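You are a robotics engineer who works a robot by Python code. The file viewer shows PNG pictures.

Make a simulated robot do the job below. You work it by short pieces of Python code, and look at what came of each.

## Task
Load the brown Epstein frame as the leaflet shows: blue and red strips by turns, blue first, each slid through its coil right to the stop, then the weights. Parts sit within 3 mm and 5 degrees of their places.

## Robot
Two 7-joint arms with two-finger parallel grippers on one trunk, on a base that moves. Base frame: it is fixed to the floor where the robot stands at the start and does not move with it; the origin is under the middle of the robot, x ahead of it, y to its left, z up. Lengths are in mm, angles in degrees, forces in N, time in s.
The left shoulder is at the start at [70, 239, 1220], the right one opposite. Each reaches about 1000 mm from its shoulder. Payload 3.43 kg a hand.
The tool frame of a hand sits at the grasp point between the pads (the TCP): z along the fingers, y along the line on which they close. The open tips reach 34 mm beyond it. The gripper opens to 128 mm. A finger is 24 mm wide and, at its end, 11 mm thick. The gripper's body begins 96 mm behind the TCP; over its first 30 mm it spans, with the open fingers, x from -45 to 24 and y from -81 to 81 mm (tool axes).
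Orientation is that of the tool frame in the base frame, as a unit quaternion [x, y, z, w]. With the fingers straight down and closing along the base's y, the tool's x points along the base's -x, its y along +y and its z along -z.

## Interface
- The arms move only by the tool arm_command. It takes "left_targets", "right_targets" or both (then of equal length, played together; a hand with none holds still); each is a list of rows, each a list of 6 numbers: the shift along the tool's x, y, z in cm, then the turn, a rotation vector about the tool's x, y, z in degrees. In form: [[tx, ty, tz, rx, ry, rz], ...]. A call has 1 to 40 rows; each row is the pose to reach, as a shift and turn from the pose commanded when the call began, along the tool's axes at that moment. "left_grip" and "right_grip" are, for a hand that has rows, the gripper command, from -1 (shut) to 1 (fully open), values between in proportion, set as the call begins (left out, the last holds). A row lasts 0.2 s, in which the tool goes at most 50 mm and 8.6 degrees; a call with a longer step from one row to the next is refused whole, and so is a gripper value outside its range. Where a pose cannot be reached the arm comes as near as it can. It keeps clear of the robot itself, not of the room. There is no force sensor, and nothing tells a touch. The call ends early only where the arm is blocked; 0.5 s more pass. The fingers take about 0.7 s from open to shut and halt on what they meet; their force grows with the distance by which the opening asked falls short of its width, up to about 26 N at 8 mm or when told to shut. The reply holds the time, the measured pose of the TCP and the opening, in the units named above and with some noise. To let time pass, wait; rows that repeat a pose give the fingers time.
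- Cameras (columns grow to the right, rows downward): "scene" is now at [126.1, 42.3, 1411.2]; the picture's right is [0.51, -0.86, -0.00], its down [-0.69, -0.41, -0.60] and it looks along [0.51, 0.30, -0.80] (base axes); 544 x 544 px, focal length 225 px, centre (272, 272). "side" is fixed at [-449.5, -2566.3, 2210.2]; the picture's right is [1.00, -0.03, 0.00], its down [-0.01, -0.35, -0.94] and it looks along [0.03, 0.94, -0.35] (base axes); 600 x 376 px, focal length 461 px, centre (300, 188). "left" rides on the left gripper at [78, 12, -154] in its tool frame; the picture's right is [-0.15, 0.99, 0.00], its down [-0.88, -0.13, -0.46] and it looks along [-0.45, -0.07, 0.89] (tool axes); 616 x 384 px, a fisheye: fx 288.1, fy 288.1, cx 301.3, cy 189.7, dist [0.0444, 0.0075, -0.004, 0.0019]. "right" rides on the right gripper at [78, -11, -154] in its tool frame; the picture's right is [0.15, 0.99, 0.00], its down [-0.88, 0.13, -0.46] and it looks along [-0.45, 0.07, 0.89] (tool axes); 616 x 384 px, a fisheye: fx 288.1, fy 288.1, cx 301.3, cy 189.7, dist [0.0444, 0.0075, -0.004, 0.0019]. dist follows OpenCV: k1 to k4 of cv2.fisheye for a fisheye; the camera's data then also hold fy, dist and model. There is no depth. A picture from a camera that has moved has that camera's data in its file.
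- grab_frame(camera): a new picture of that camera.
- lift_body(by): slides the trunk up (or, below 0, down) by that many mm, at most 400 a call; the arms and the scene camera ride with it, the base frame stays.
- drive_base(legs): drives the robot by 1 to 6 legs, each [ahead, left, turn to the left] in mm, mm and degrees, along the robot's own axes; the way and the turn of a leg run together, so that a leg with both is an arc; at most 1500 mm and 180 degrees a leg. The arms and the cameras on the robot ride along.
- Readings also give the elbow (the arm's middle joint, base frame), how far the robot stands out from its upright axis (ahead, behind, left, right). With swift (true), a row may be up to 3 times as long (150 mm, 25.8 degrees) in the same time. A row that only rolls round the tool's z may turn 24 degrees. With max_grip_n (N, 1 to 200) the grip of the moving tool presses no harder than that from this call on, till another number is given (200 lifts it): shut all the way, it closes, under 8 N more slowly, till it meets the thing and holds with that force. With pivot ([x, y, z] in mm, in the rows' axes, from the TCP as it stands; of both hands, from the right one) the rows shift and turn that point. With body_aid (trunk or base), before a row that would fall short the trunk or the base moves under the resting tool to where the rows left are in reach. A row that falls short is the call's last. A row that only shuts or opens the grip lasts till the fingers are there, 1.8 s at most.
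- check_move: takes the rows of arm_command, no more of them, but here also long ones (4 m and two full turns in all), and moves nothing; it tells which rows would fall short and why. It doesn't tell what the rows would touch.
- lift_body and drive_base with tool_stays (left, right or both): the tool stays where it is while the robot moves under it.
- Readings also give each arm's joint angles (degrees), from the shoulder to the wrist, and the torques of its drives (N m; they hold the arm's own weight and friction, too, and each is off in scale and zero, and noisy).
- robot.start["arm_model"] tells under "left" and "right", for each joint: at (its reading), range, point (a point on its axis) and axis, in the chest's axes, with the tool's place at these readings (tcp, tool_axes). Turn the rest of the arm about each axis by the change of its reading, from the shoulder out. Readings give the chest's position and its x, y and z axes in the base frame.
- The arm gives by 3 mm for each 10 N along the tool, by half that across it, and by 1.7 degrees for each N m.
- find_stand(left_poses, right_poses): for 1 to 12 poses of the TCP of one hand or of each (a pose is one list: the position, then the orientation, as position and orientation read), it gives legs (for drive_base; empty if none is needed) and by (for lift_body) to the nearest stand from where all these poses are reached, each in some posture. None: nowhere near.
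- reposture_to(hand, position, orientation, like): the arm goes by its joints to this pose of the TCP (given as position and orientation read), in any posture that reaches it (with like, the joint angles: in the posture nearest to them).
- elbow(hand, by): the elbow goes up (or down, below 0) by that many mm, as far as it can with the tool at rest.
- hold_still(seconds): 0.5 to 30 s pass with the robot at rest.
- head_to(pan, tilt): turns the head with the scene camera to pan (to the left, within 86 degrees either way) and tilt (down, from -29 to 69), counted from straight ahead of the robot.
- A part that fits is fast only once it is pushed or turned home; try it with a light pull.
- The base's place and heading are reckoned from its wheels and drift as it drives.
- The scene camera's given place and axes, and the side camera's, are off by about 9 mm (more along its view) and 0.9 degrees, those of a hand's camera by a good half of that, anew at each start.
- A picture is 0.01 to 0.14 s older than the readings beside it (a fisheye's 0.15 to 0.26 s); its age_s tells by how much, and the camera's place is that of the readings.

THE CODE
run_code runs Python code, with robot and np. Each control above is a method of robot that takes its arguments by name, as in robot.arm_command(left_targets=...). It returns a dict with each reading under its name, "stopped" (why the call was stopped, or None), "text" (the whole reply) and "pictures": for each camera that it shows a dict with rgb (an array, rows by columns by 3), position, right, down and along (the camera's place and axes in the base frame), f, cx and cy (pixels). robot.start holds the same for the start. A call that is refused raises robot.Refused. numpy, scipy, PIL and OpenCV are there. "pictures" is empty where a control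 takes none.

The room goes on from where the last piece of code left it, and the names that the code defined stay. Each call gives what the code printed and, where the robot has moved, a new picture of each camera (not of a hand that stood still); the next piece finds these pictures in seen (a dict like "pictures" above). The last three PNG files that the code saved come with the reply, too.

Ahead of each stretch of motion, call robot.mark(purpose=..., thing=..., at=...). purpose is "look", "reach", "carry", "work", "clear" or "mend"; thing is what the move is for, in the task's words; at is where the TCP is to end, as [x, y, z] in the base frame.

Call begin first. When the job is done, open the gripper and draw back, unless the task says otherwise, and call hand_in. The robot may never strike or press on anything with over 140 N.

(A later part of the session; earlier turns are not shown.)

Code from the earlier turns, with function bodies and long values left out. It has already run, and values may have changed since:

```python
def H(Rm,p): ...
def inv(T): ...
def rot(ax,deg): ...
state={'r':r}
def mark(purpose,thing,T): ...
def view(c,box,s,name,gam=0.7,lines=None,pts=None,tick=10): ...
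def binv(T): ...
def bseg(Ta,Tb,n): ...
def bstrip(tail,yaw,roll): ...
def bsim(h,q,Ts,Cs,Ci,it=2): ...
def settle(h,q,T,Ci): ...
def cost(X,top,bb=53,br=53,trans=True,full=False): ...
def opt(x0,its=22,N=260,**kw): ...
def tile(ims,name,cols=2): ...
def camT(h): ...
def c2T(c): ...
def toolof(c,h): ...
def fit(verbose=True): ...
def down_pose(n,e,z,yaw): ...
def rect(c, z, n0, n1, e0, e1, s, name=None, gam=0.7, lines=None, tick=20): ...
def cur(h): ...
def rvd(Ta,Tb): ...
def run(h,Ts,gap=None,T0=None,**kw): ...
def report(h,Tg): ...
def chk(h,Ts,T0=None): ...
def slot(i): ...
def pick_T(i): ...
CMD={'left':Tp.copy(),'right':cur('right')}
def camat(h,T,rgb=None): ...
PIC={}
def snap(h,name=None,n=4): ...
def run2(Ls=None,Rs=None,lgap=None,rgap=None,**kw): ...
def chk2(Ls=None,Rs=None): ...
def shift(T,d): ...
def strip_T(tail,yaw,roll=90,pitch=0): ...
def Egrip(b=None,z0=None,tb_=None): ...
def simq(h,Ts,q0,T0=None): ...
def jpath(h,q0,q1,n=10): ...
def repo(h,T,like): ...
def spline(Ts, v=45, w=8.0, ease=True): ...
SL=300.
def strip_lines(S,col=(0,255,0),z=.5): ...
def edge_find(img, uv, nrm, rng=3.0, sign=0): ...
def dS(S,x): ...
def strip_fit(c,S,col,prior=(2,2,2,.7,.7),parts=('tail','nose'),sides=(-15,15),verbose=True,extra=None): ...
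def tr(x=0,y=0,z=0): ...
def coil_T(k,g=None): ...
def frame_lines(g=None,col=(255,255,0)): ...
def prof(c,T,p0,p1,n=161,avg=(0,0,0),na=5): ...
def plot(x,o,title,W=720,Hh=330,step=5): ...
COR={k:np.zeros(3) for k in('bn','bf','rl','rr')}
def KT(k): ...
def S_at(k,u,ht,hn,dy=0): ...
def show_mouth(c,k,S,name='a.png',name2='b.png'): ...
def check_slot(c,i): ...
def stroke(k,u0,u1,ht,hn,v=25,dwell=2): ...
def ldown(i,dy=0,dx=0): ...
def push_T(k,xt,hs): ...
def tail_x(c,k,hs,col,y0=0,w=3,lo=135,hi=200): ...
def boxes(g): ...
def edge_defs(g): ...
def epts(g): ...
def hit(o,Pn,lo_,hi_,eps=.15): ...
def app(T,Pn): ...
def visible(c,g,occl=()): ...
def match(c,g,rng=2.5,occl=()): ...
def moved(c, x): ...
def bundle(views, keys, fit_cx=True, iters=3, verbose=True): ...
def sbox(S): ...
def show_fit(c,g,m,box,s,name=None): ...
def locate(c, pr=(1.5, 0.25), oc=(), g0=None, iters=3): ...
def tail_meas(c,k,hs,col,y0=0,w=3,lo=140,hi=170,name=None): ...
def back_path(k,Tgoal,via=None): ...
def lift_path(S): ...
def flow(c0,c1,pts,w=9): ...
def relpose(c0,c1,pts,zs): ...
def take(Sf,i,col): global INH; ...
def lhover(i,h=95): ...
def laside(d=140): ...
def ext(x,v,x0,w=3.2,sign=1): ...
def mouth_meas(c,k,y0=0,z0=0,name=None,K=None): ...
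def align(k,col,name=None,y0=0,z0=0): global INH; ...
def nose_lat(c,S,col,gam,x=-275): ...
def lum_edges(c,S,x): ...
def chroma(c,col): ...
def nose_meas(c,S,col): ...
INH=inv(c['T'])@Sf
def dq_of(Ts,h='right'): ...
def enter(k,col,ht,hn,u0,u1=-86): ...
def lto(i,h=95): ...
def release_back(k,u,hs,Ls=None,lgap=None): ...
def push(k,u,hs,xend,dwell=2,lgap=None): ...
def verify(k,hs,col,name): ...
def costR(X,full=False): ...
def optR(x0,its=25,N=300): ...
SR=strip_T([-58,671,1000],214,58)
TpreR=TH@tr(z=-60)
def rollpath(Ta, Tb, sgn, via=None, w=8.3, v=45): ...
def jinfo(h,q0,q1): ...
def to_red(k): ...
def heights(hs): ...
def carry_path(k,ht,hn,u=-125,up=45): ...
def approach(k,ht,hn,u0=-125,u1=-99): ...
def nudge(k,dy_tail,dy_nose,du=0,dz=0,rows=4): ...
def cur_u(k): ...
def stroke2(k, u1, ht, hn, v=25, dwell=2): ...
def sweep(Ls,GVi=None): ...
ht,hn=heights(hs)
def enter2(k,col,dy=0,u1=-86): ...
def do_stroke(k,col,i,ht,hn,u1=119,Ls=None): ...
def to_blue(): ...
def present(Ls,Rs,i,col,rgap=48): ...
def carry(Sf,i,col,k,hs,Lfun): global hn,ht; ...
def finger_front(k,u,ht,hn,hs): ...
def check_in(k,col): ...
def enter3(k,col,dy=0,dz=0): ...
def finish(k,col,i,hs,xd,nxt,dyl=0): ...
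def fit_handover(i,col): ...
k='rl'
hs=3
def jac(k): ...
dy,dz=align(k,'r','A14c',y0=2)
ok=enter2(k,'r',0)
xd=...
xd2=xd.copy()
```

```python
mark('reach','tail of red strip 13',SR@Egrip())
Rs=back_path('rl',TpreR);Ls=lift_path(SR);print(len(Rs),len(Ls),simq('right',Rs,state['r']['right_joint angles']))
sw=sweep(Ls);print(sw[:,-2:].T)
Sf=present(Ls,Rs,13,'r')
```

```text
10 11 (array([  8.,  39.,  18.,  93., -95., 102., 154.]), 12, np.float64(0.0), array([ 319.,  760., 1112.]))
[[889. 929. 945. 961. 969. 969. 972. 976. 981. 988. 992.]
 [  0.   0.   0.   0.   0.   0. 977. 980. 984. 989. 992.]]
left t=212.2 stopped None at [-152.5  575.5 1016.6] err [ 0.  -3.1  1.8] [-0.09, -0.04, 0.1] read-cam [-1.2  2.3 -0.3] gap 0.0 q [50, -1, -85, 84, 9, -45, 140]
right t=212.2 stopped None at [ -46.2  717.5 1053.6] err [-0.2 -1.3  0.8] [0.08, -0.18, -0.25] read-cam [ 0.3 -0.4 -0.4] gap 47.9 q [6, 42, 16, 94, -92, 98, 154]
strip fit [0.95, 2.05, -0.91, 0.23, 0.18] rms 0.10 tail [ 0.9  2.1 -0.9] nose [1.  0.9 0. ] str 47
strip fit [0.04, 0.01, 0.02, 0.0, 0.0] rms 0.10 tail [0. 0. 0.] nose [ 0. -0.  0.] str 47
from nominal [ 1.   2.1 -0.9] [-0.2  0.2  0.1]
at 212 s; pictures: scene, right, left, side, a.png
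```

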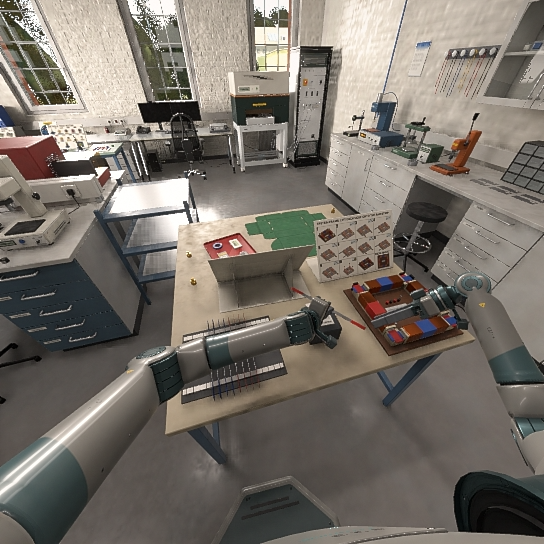

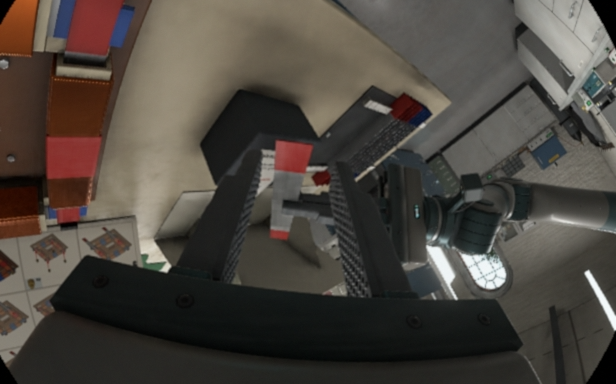

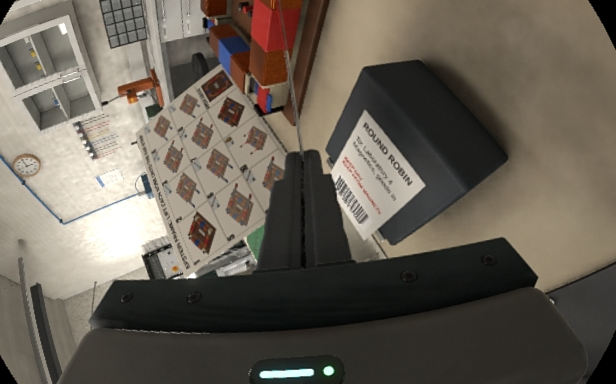

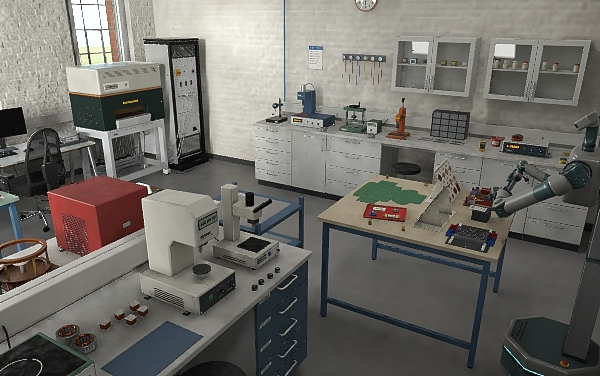

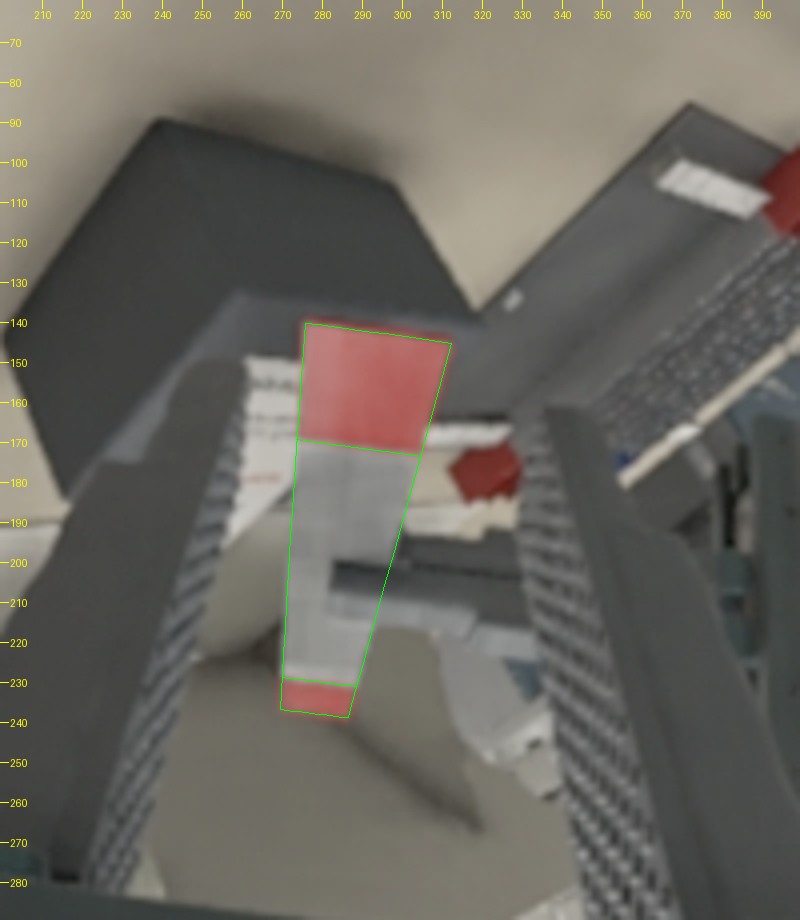

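```python
k='rr';hs=3
COR[k][2]=0.5;print(COR[k])
dy,dz=carry(Sf@tr(z=.7),13,'r',k,hs,lambda:[CMD['left']]+lto(5));print(dy,dz)
print(finger_front(k,118,ht,hn,hs))
cl=snap('left','L5');print(check_slot(cl,5))
```

```text
[0.5 3.6 0.5]
right t=213.2 stopped None at [ -67.3  677.4 1013.3] err [-1.  -1.9  0.5] [-0.02, -0.24, -0.2] read-cam [1.1 1.2 0.1] gap 47.9 q [7, 38, 10, 93, -96, 94, 154]
right t=213.8 stopped None at [ -67.3  677.1 1012.9] err [-1.1 -2.2  0.1] [-0.09, -0.26, -0.29] read-cam [1.1 1.2 0.1] gap 29.2 q [7, 38, 10, 93, -96, 94, 154]
left t=214.4 stopped None at [-152.8  575.4 1016.2] err [-0.3 -3.2  1.4] [-0.2, -0.1, 0.03] read-cam [-1.2  2.3 -0.2] gap 11.9 q [50, -1, -85, 84, 9, -45, 140]
strip fit [0.56, -0.16, -0.1, 0.1, 0.05] rms 0.16 tail [ 0.6 -0.2 -0.1] nose [ 0.6 -0.7  0.2] str 38
[[ -71.  689.  988. -318.  519.  989.]
 [ -16.  752.  982. -278.  607.  975.]
 [  47.  814.  979. -228.  696.  968.]
 [ 111.  875.  976. -176.  787.  964.]
 [ 174.  937.  974. -120.  878.  963.]
 [ 237.  998.  971.  -62.  971.  965.]
 [ 300. 1060.  968.    0. 1063.  970.]
 [ 282. 1065.  914.  -18. 1071.  916.]
 [ 262. 1066.  914.  -38. 1071.  916.]
 [ 258. 1066.  914.  -42. 1071.  916.]]
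left t=218.5 stopped None at [-164.   151.3 1004. ] err [-1.1  1.1 -1. ] [0.11, -0.22, 0.2] read-cam [ 0.1 -1.4  0.8] gap 11.9 q [83, 30, -110, 102, 79, -68, 79]
right t=218.5 stopped None at [ 256.9 1067.3  931. ] err [0.  1.3 2.2] [-0.03, -0.12, 0.01] read-cam [-0.7 -0.7 -2.2] gap 29.2 q [-28, 38, 60, 70, -102, 73, 111]
strip fit [-0.07, 0.06, -0.05, 0.09, -0.01] rms 0.26 tail [-0.1  0.1 -0. ] nose [-0.1 -0.4 -0.1] str 29
nose centre 0.28 width 30.0
mouth rr valleys -23.1 23.5 centre 0.22 roof peak 14.3 valley 17.9
nose in coil frame [124.9  -0.4   7.9] -> off centre -0.51, underside height 8.66
0.07994743872818744 -1.2903514839622225
finger front below the stack top 151.4, lowest -12.1
slot 5 top edge y [0.8 1.  1. ] expected lean 1.9 paint edge 1.2
(np.float64(0.9272541780813944), np.float64(1.25))
at 219 s; pictures: scene, right, left, side, a.png
```

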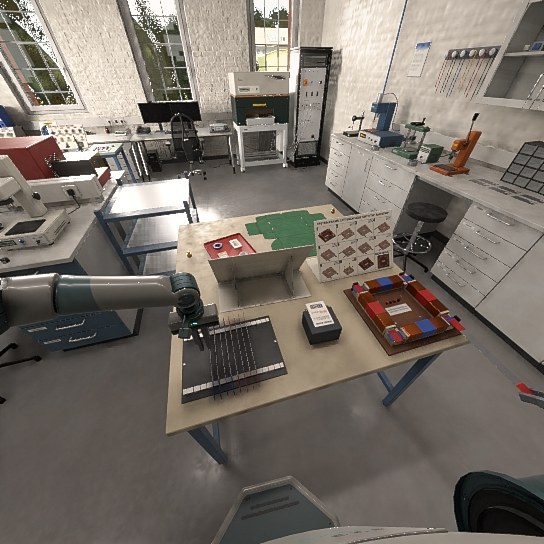

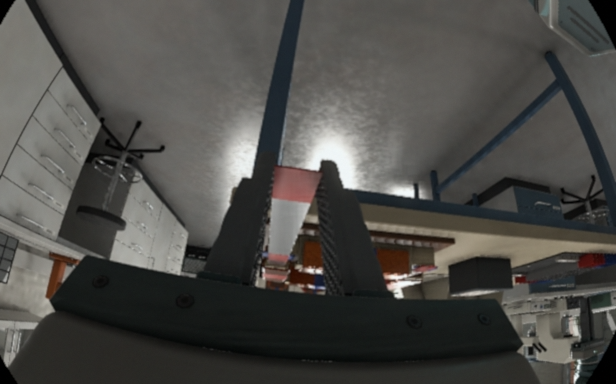

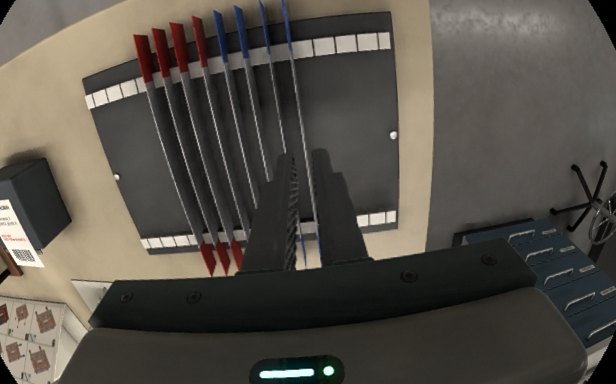

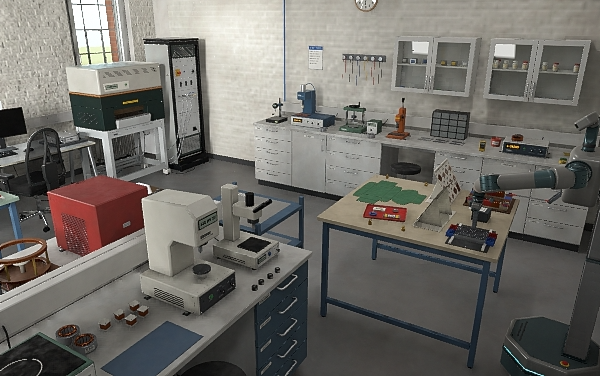

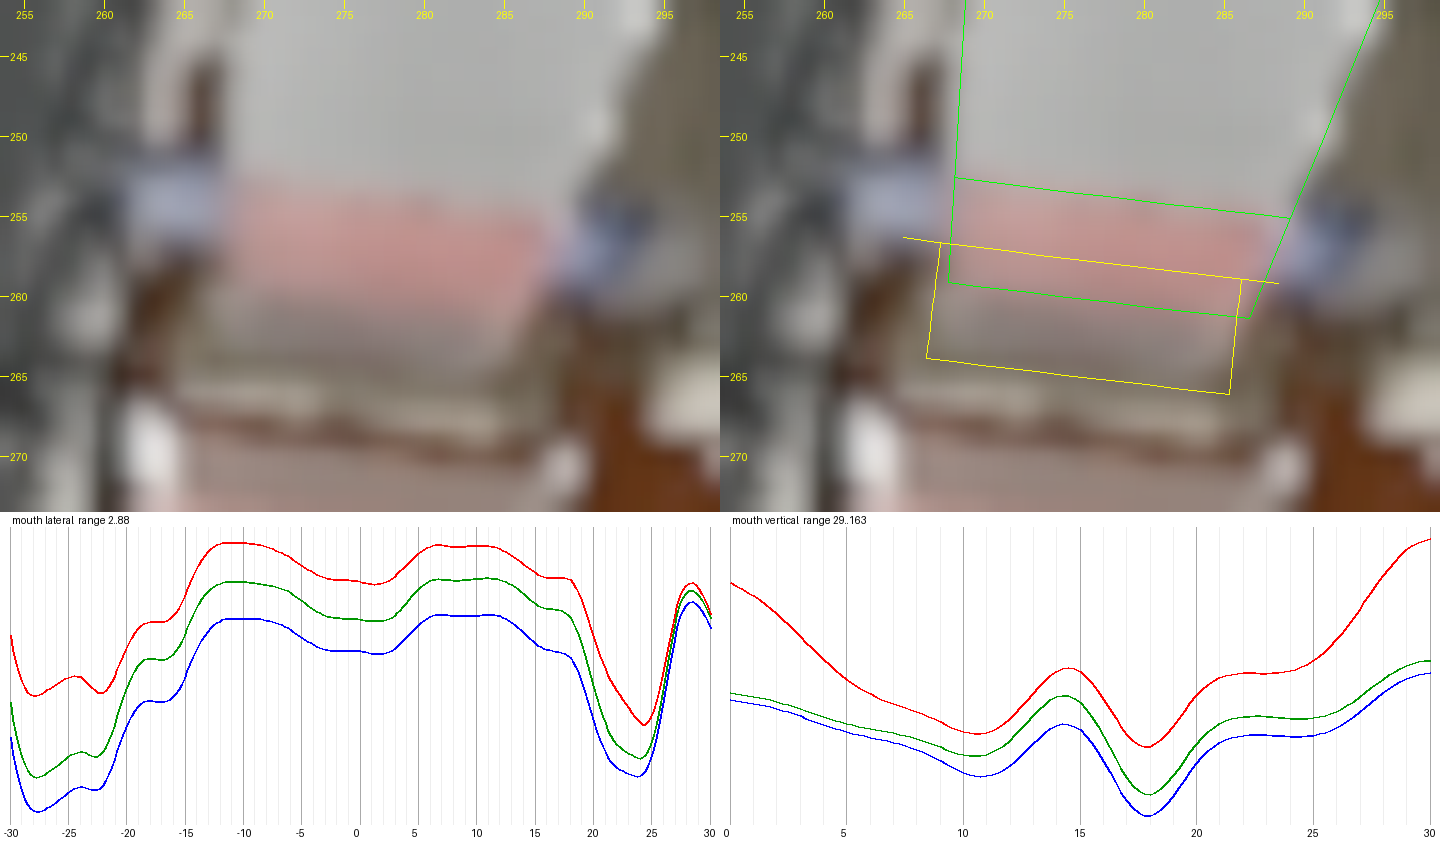

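```python
def align2(k,col,name,y0=0):
    dy,dz=align(k,col,name,y0)
    nose=(inv(KT(k))@CMD['right']@INH@[-SL,0,0,1])[:3]
    return nose[1]-dy,nose[2]-.5-dz,dy,dz
def approach2(k,dy_nose=0,dy_tail=0,dz=0,u1=-99.5):
    # pure forward motion from the present command, the correction spread over the first rows
    K=KT(k);u0=cur_u(k);S=CMD['right']@INH;Rs=[]
    for u,f in((u0+4,.2),(u0+14,.7),(u1-3,1),(u1,1),(u1,1),(u1,1)):
        S2=shift(S,K[:3,1]*dy_tail*f-K[:3,0]*(u-u0)+K[:3,2]*dz*f)@H(rot([0,0,1],-np.degrees((dy_nose-dy_tail)*f/SL)),[0,0,0]);Rs.append(S2@inv(INH))
    run2(Rs=Rs)
approach2(k,0.3,0.1,-0.8);COR[k][2]+=-.8
off,hgt,dy,dz=align2(k,'r','A13b');print(off,hgt)
if abs(off)<.7 and hs+2<hgt<9.8:
    ok=enter2(k,'r',0);print(ok)
    if ok: sl,xd=do_stroke(k,'r',13,ht,hn,118.5)
```

```text
right t=219.8 stopped None at [ 230.  1066.4  928.9] err [-1.4 -0.1  0.9] [-0.12, -0.14, 0.23] read-cam [ 1.8  0.6 -0.4] gap 29.2 q [-26, 39, 58, 70, -103, 72, 113]
strip fit [0.04, -0.0, 0.05, -0.02, -0.01] rms 0.26 tail [ 0.  -0.   0.1] nose [ 0.   0.1 -0. ] str 30
nose centre 0.11 width 29.9
mouth rr valleys -23.1 22.8 centre -0.16 roof peak 15.9 valley 19.3
nose in coil frame [99.5 -0.   7.8] -> off centre 0.19, underside height 7.16
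0.19291590047023993 7.15800100104899
right t=221.0 stopped None at [ 217.  1067.6  928.5] err [-0.9  0.8  0.5] [-0.09, -0.07, 0.13] read-cam [ 1.3 -1.7 -0.7] gap 29.2 q [-25, 40, 56, 70, -103, 71, 114]
strip fit [-0.15, 0.01, -0.12, 0.0, 0.1] rms 0.31 tail [-0.1  0.  -0.1] nose [-0.1 -0.   0.4] str 26
mouth rr valleys -23.3 22.6 centre -0.33 roof peak 15.6 valley 18.9
slip -0.1 lag -0.3 [-3.02, 19.9, 8.09, 8.75, 0.46, -0.72, -0.17]
True
right t=223.6 stopped None at [  13.4 1070.1  927.4] err [-0.  -0.  -0.6] [-0.05, -0.21, 0.12] read-cam [ 0.6 -0.7  0.2] gap 29.2 q [1, 45, 34, 59, -114, 66, 124]
strip fit [0.39, 0.03, 0.01, -0.01, 0.19] rms 0.22 tail [0.4 0.  0. ] nose [0.4 0.1 1. ] str 27
slip [0.4 0.  0. ]
locate 100 med 0.32 [-1.3, -3.56, -0.79, 0.33, 0.21, -0.08]
real tail [181.1   0.1   5. ] nose [-118.9    0.6    9. ] [8.51, 23.78, 6.71, 9.14, 0.49, -0.92, -0.19]
at 224 s; pictures: scene, right, side, b.png, a.png
```

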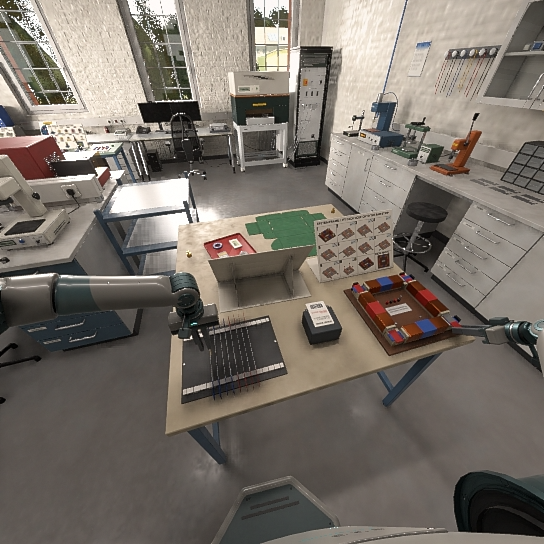

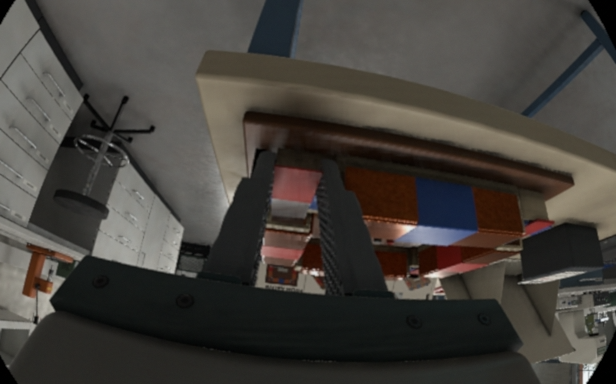

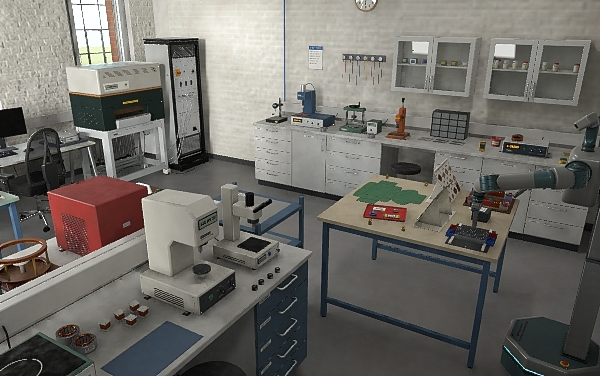

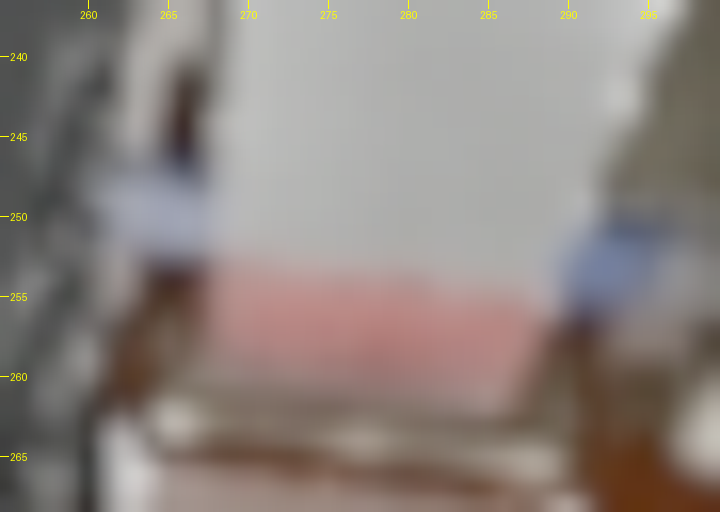

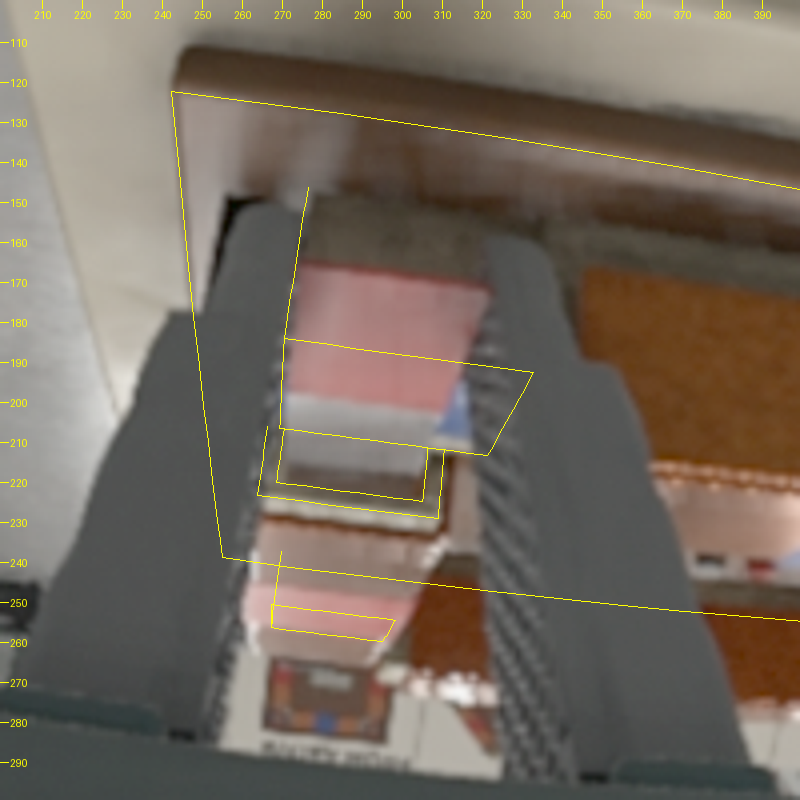

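```python
xd2=xd.copy();xd2[0]=-0.8
xe=finish(k,'r',13,hs,xd2,5)
```

```text
COR x 0.4377154087632997 u 118.4320112601686
left t=225.0 stopped None at [-163.6  149.5  910. ] err [-0.7 -0.7  0. ] [0.03, -0.35, 0.18] read-cam [-2.   1.2  1. ] gap 11.9 q [74, 27, -112, 93, 73, -62, 77]
right t=225.0 stopped None at [  40.9 1069.4  936.1] err [-1.6 -0.1  0.3] [-0.14, 0.04, 0.0] read-cam [-0.1 -0.6 -1.1] gap 41.1 q [-4, 45, 37, 63, -112, 67, 124]
left t=227.2 stopped None at [-161.8  152.7  911.1] err [1.1 2.5 1.1] [0.19, -0.14, 0.14] read-cam [-2.7 -1.3 -0.3] gap 0.0 q [74, 27, -112, 93, 73, -62, 77]
right t=227.2 stopped None at [   3.  1070.4  935.9] err [3.  0.2 0.1] [-0.28, -0.3, 0.01] read-cam [ 1.1 -1.2  0.6] gap 11.9 q [3, 46, 33, 58, -115, 67, 125]
left gap 0.0
locate 127 med 0.28 [2.17, -3.84, -0.29, 0.1, 0.23, -0.23]
TAIL rr 152.1 torques [11.85, 21.57, 5.59, 9.95, 0.92, -1.67, -0.21]
at 227 s; pictures: scene, right, left, side, b.png, a.png
```

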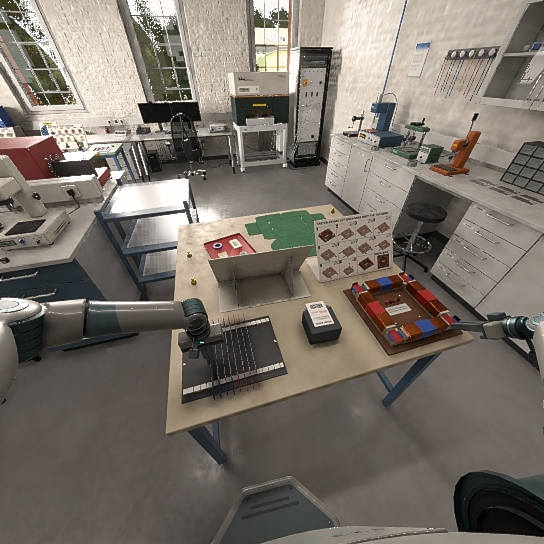

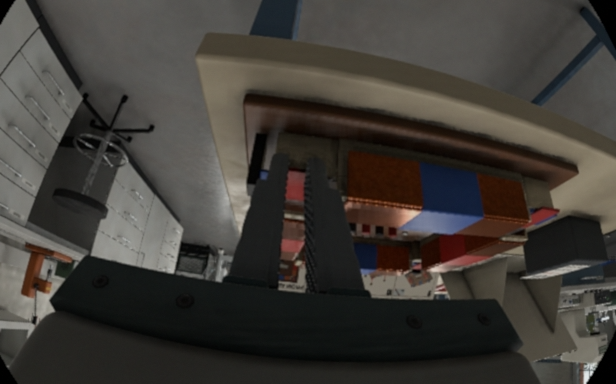

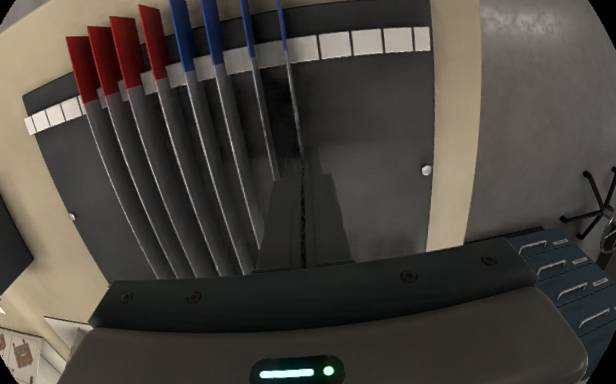

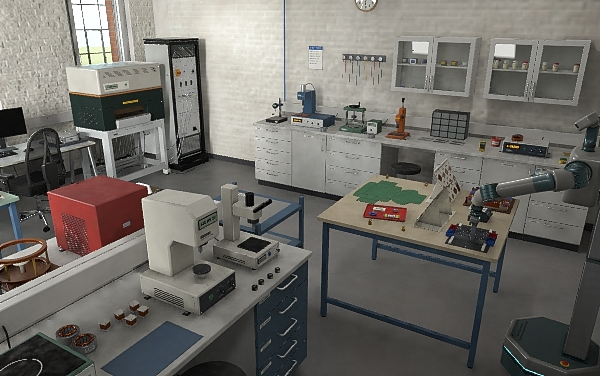

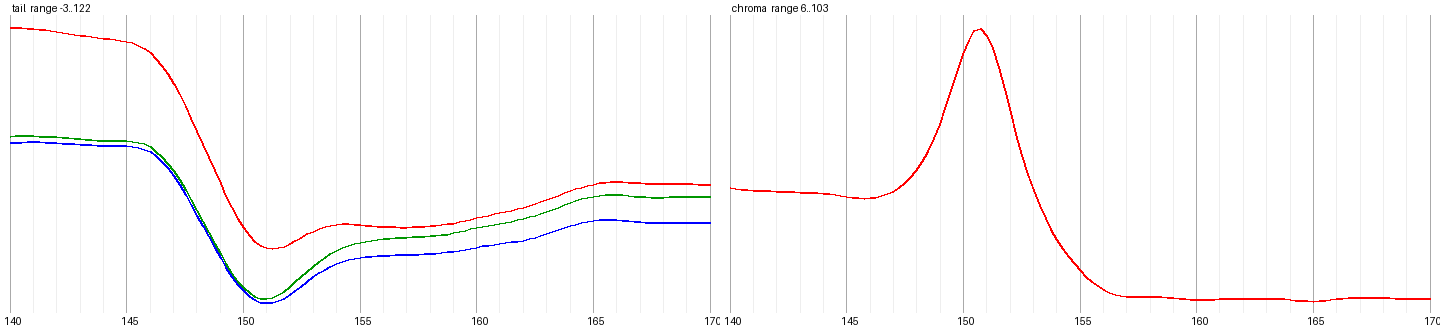

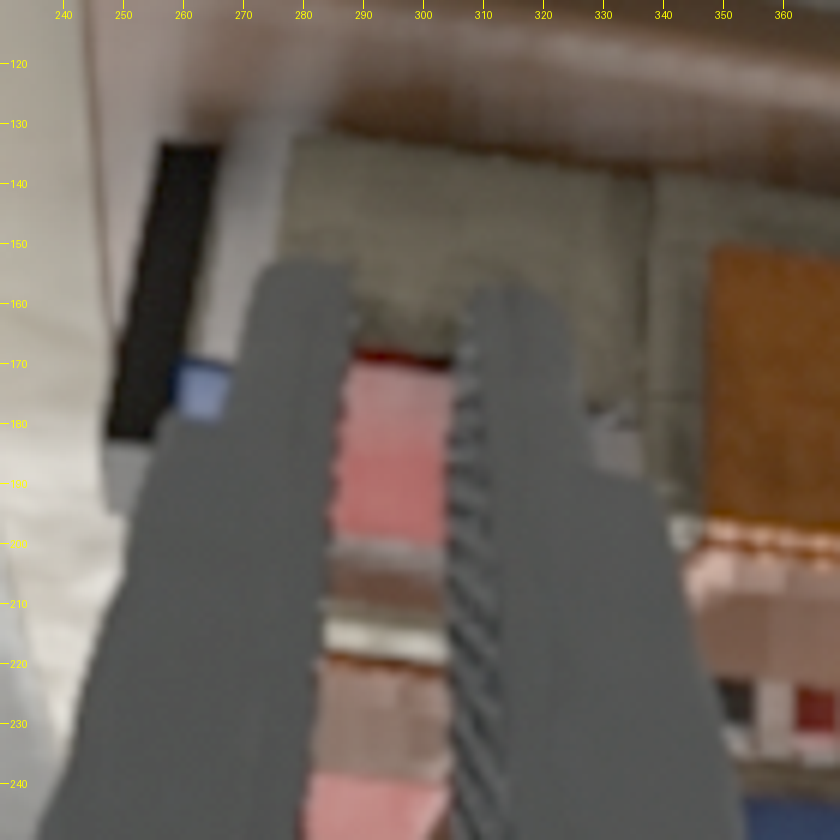

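```python
Ls,Rs=to_blue()
c=snap('right','O2',n=6);c['gap']=48
cc,xd=locate(c);PIC['O2c']=cc
view(cc,(190,0,490,200),5,'b.png',.7)
Sf=present(Ls,Rs,5,'b')
```

```text
right t=228.7 stopped None at [  58.6 1029.  1066. ] err [-1.3 -0.3  0.2] [-0.13, 0.15, -0.05] read-cam [ 1.4  2.4 -0.6] gap 48.4 q [-14, 47, 48, 88, -112, 79, 143]
dev 71 sink 25 lowest tip [-134.  824. 1013.] leftmost [-193.  667. 1021.] wrist/elbow min n -163.0 min z 1155.0
right t=234.8 stopped None at [-141.1  786.6 1102.2] err [-1.1  1.6 -0.8] [-0.05, -0.04, 0.03] read-cam [ 1.1 -1.2  0.7] gap 48.4 q [91, 52, -114, 100, -120, 95, -42]
16 13 (array([  82.,    4., -117.,  129., -143.,  101.,  -35.]), 12, np.float64(0.0), array([ -57.,  518., 1358.]))
locate 221 med 0.40 [-0.65, -1.44, 1.26, -0.33, 0.03, -0.31]
left t=239.0 stopped None at [-213.4  268.  1011.3] err [-0.7  0.9 -0.6] [0.06, -0.1, 0.21] read-cam [0.1 0.9 1.1] gap 0.0 q [47, 23, -65, 55, 142, -70, -16]
right t=239.0 stopped None at [ -43.7  254.7 1072.5] err [-1.   0.5  0.1] [0.0, 0.25, -0.01] read-cam [ 0.7 -0.7  0.5] gap 48.4 q [84, 2, -119, 130, -142, 100, -32]
strip fit [-0.3, 6.27, -1.7, 0.61, -0.63] rms 0.12 tail [-0.3  6.3 -1.7] nose [-0.3  3.1 -5. ] str 40
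strip fit [-0.08, 0.03, -0.04, 0.01, -0.0] rms 0.12 tail [-0.1  0.  -0. ] nose [-0.1 -0.  -0. ] str 40
from nominal [-0.4  6.3 -1.7] [-0.1 -0.5  0.7]
at 239 s; pictures: scene, right, left, side, b.png, a.png
```

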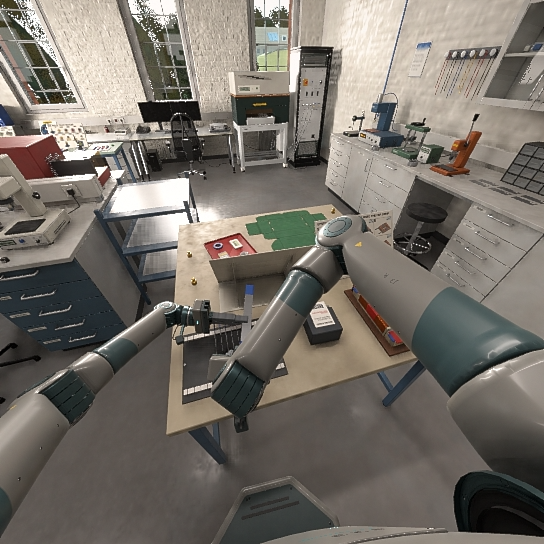

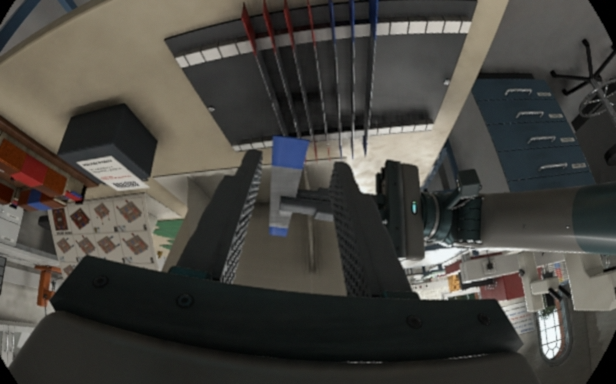

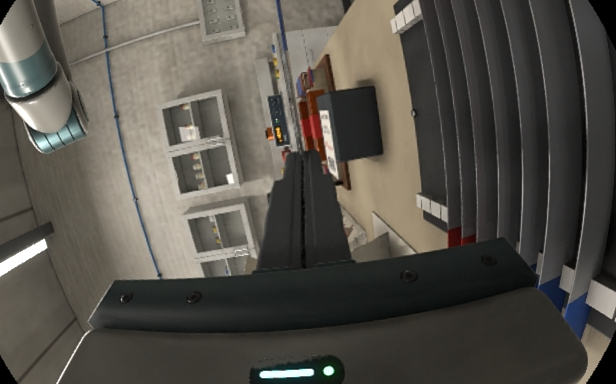

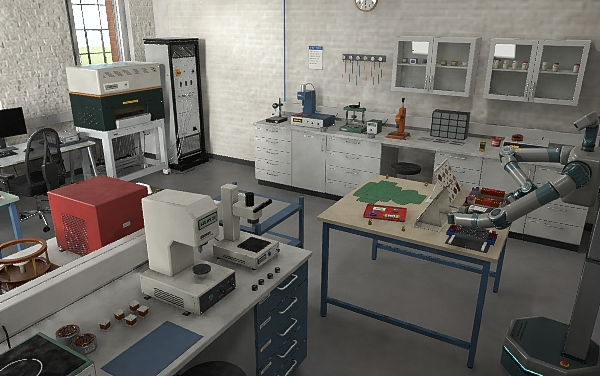

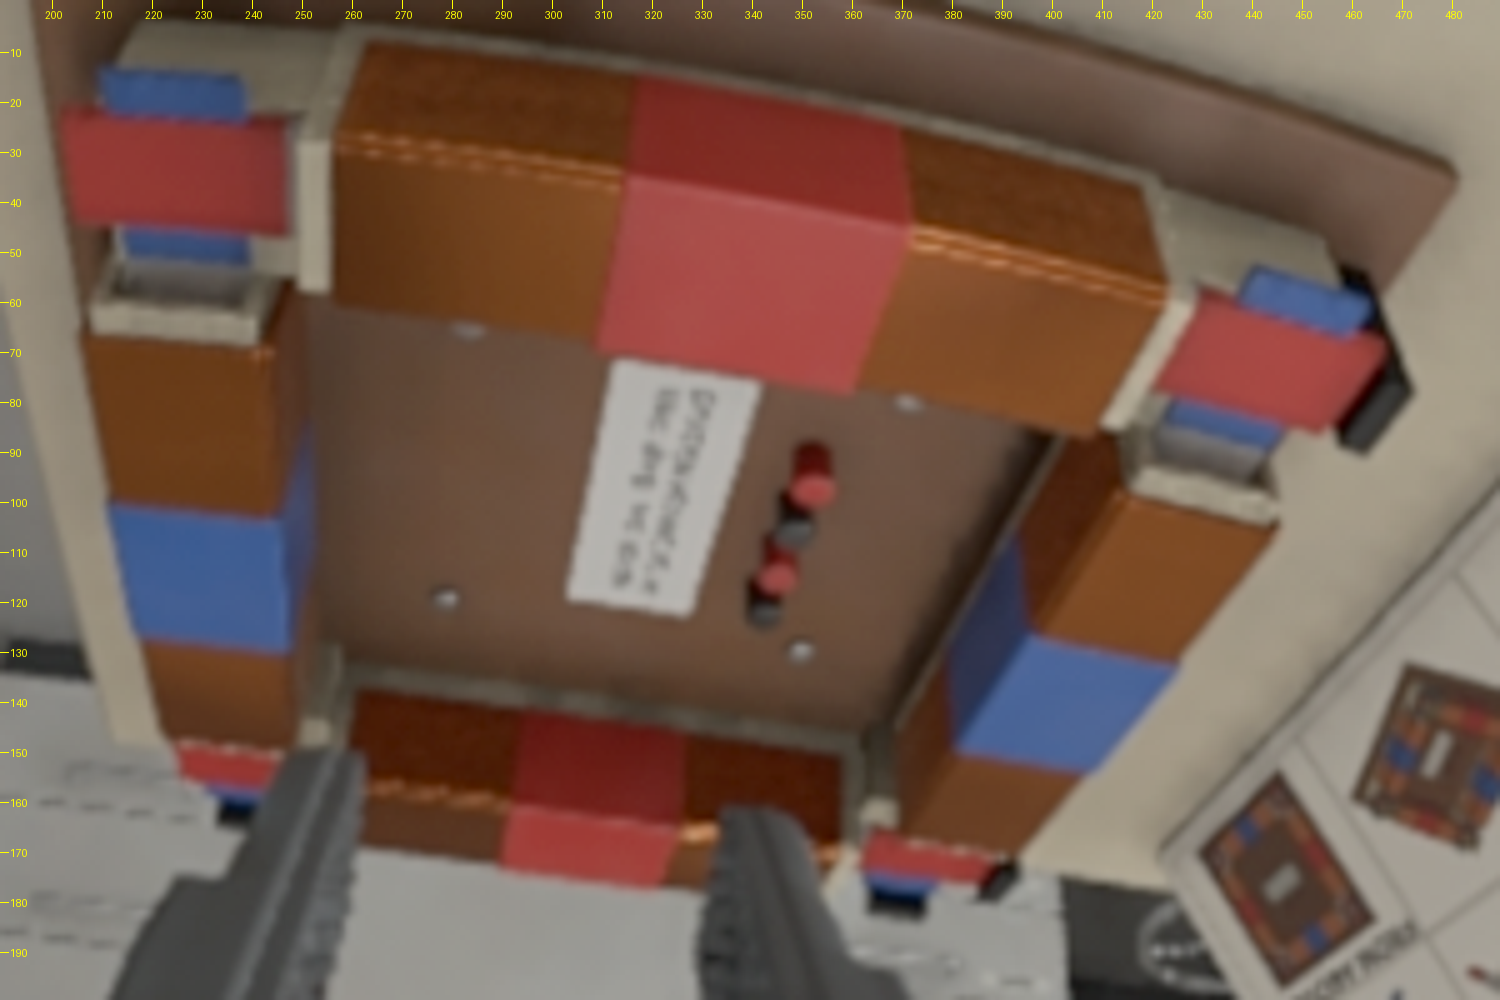

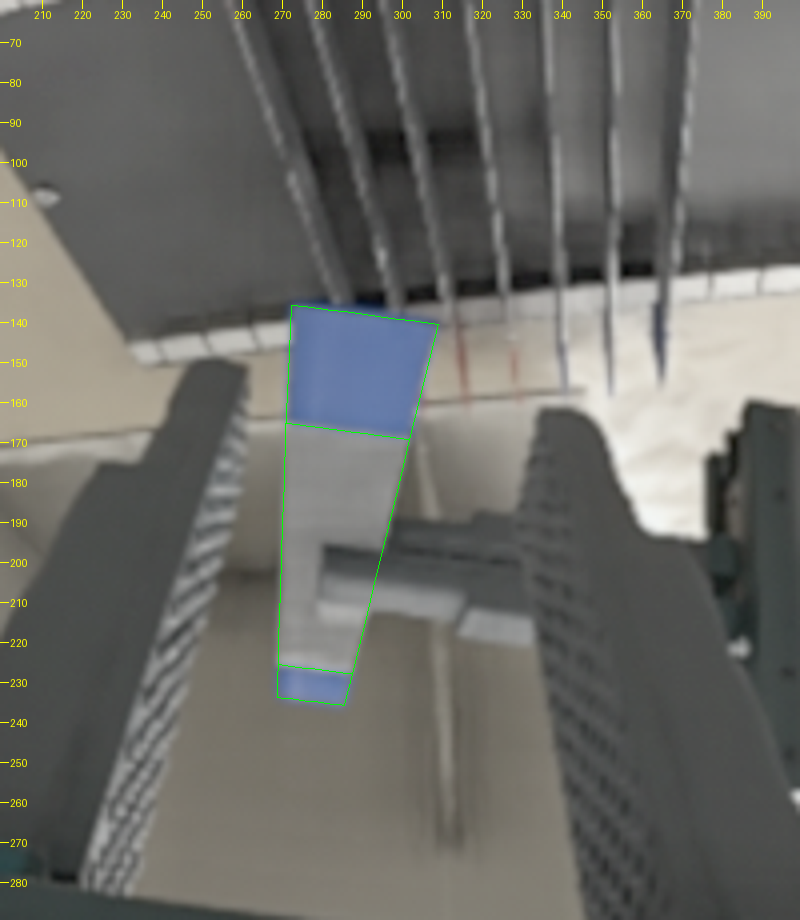

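```python
k='bn';hs=4
COR[k][0]=-1.8;COR[k][1]=-0.3;print(COR[k])
dy,dz=carry(Sf@tr(z=2),5,'b',k,hs,laside);print(dy,dz)
print(finger_front(k,118,ht,hn,hs))
```

```text
[-1.8 -0.3  0.1]
right t=240.3 stopped None at [ -79.4  264.  1025.2] err [-0.6 -0.4  0.3] [0.05, 0.22, -0.33] read-cam [ 0.9  0.6 -0.3] gap 48.4 q [82, 5, -123, 122, -148, 91, -36]
right t=240.8 stopped None at [ -78.2  265.1 1025.6] err [0.5 0.7 0.6] [0.08, 0.08, -0.22] read-cam [-0.1 -0.4 -0.7] gap 29.0 q [82, 5, -123, 123, -148, 91, -36]
left t=241.4 stopped None at [-212.9  267.8 1011.8] err [-0.2  0.7 -0. ] [0.13, -0.19, 0.18] read-cam [-0.6  0.2  1. ] gap 12.2 q [47, 23, -65, 55, 142, -70, -16]
strip fit [0.61, -0.03, 0.03, -0.1, 0.11] rms 0.27 tail [ 0.6 -0.   0. ] nose [0.6 0.5 0.6] str 33
[[ -73.  282. 1007. -362.  363. 1005.]
 [ -67.  324.  997. -328.  472.  991.]
 [ -64.  359.  988. -279.  569.  980.]
 [ -61.  395.  979. -215.  652.  972.]
 [ -58.  430.  970. -141.  718.  965.]
 [ -54.  466.  961.  -61.  766.  961.]
 [ -53.  495.  914.  -48.  795.  916.]
 [ -53.  515.  914.  -48.  815.  916.]
 [ -53.  519.  914.  -47.  819.  916.]]
left t=245.3 stopped None at [-249.9  132.9 1032.9] err [ 1.  -1.   1.5] [0.06, -0.23, 0.06] read-cam [-1.2  0.7  1.2] gap 12.2 q [48, 29, -56, 45, 140, -87, -18]
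right t=245.3 stopped None at [-52.5 522.5 929.8] err [0.1 2.3 0.5] [-0.19, -0.03, -0.08] read-cam [ 0.3 -1.   0.6] gap 28.9 q [73, 23, -120, 103, -119, 98, -3]
strip fit [-0.03, -0.11, -0.04, 0.01, -0.07] rms 0.26 tail [-0.  -0.1 -0. ] nose [-0.  -0.2 -0.4] str 32
nose centre -0.01 width 30.1
mouth bn valleys -22.0 22.1 centre 0.07 roof peak 14.8 valley 19.1
nose in coil frame [125.   -0.2   8. ] -> off centre -0.23, underside height 8.01
0.07222338333505818 -0.4832529469985474
finger front below the stack top 151.3, lowest -11.3
at 245 s; pictures: scene, right, left, side, a.png
```

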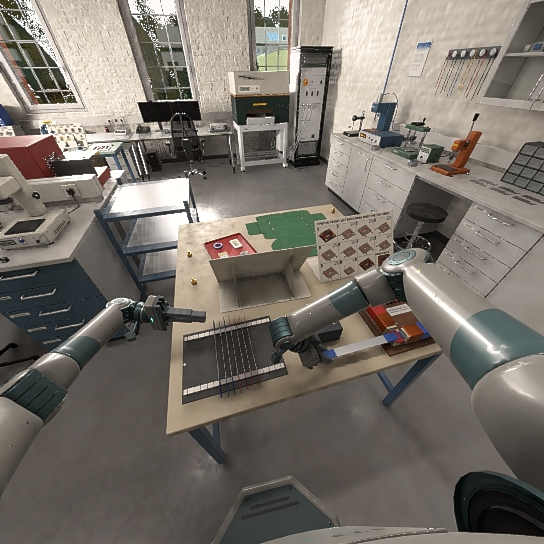

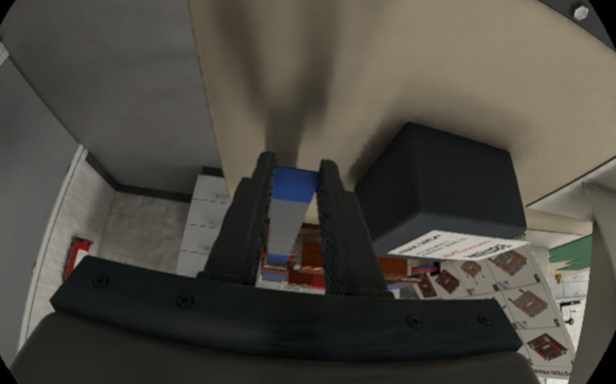

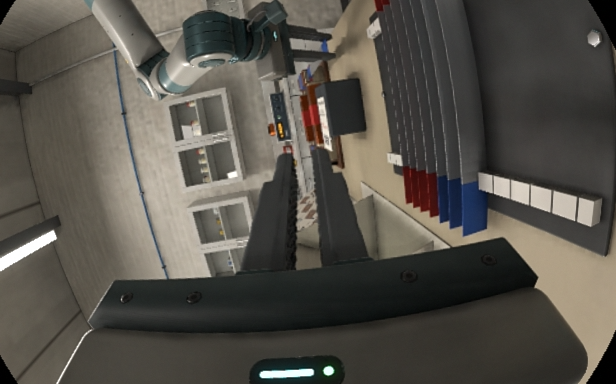

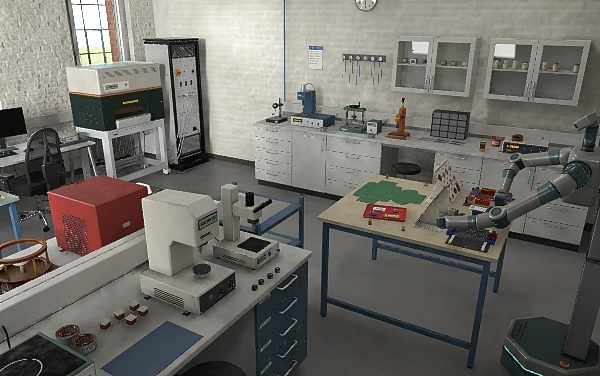

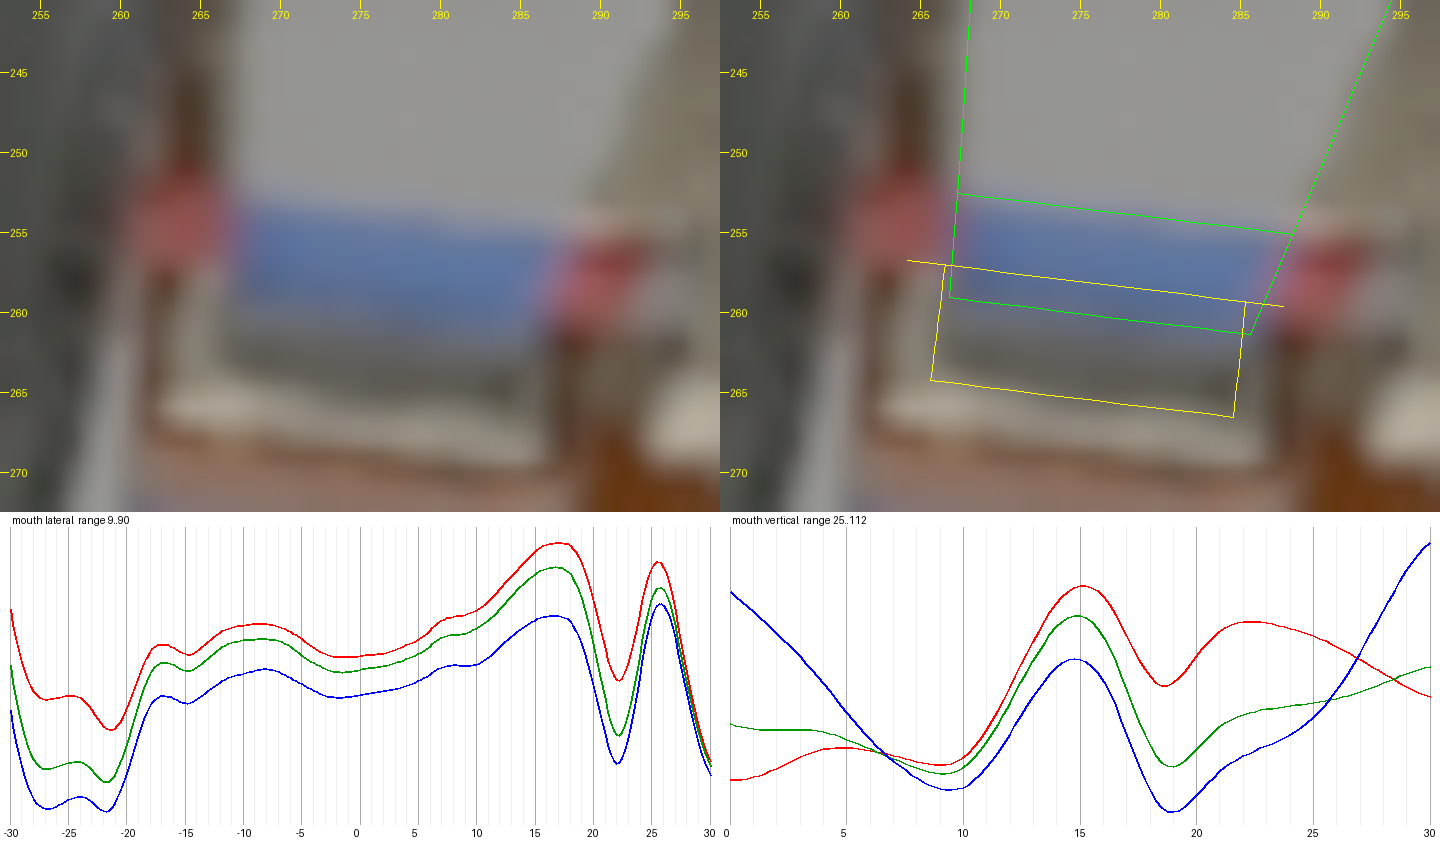

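```python
def go_in(k,col,i,hs,corr=(0,0,0),nxt=None,delay=2,u1=118.5,y0=0):
    global sl,xd
    approach2(k,*corr)
    off,hgt,dy,dz=align2(k,col,'A%db'%i,y0);print('off %.2f height %.2f'%(off,hgt))
    if not(abs(off)<.7 and hs+1.5<hgt<10.1):return False
    return go_on(k,col,i,0,nxt,delay,u1)
def go_on(k,col,i,dy=0,nxt=None,delay=2,u1=118.5):
    global sl,xd
    if not enter2(k,col,dy):return False
    Ls=None
    if nxt:Ls=lto(nxt);Ls=[CMD['left']]*delay+Ls+[Ls[-1]]
    sl,xd=do_stroke(k,col,i,ht,hn,u1,Ls=Ls)
    if nxt:check_slot(snap('left','L%d'%nxt),nxt)
    return True
print(go_in(k,'b',5,hs,(.3,.1,0),6))
```

```text
right t=246.7 stopped None at [-51.8 546.7 929.1] err [ 0.3  1.1 -0.2] [-0.15, -0.11, -0.02] read-cam [0.1 0.2 0.3] gap 28.9 q [74, 26, -121, 104, -121, 96, -4]
strip fit [0.03, -0.03, -0.0, -0.01, 0.02] rms 0.23 tail [ 0. -0. -0.] nose [0.  0.  0.1] str 31
nose centre 0.24 width 30.7
mouth bn valleys -20.4 23.5 centre 1.54 roof peak 16.4 valley 19.9
nose in coil frame [99.5  0.2  8.1] -> off centre -1.24, underside height 6.90
off -1.24 height 6.90
False
at 247 s; pictures: scene, right, side, a.png
```

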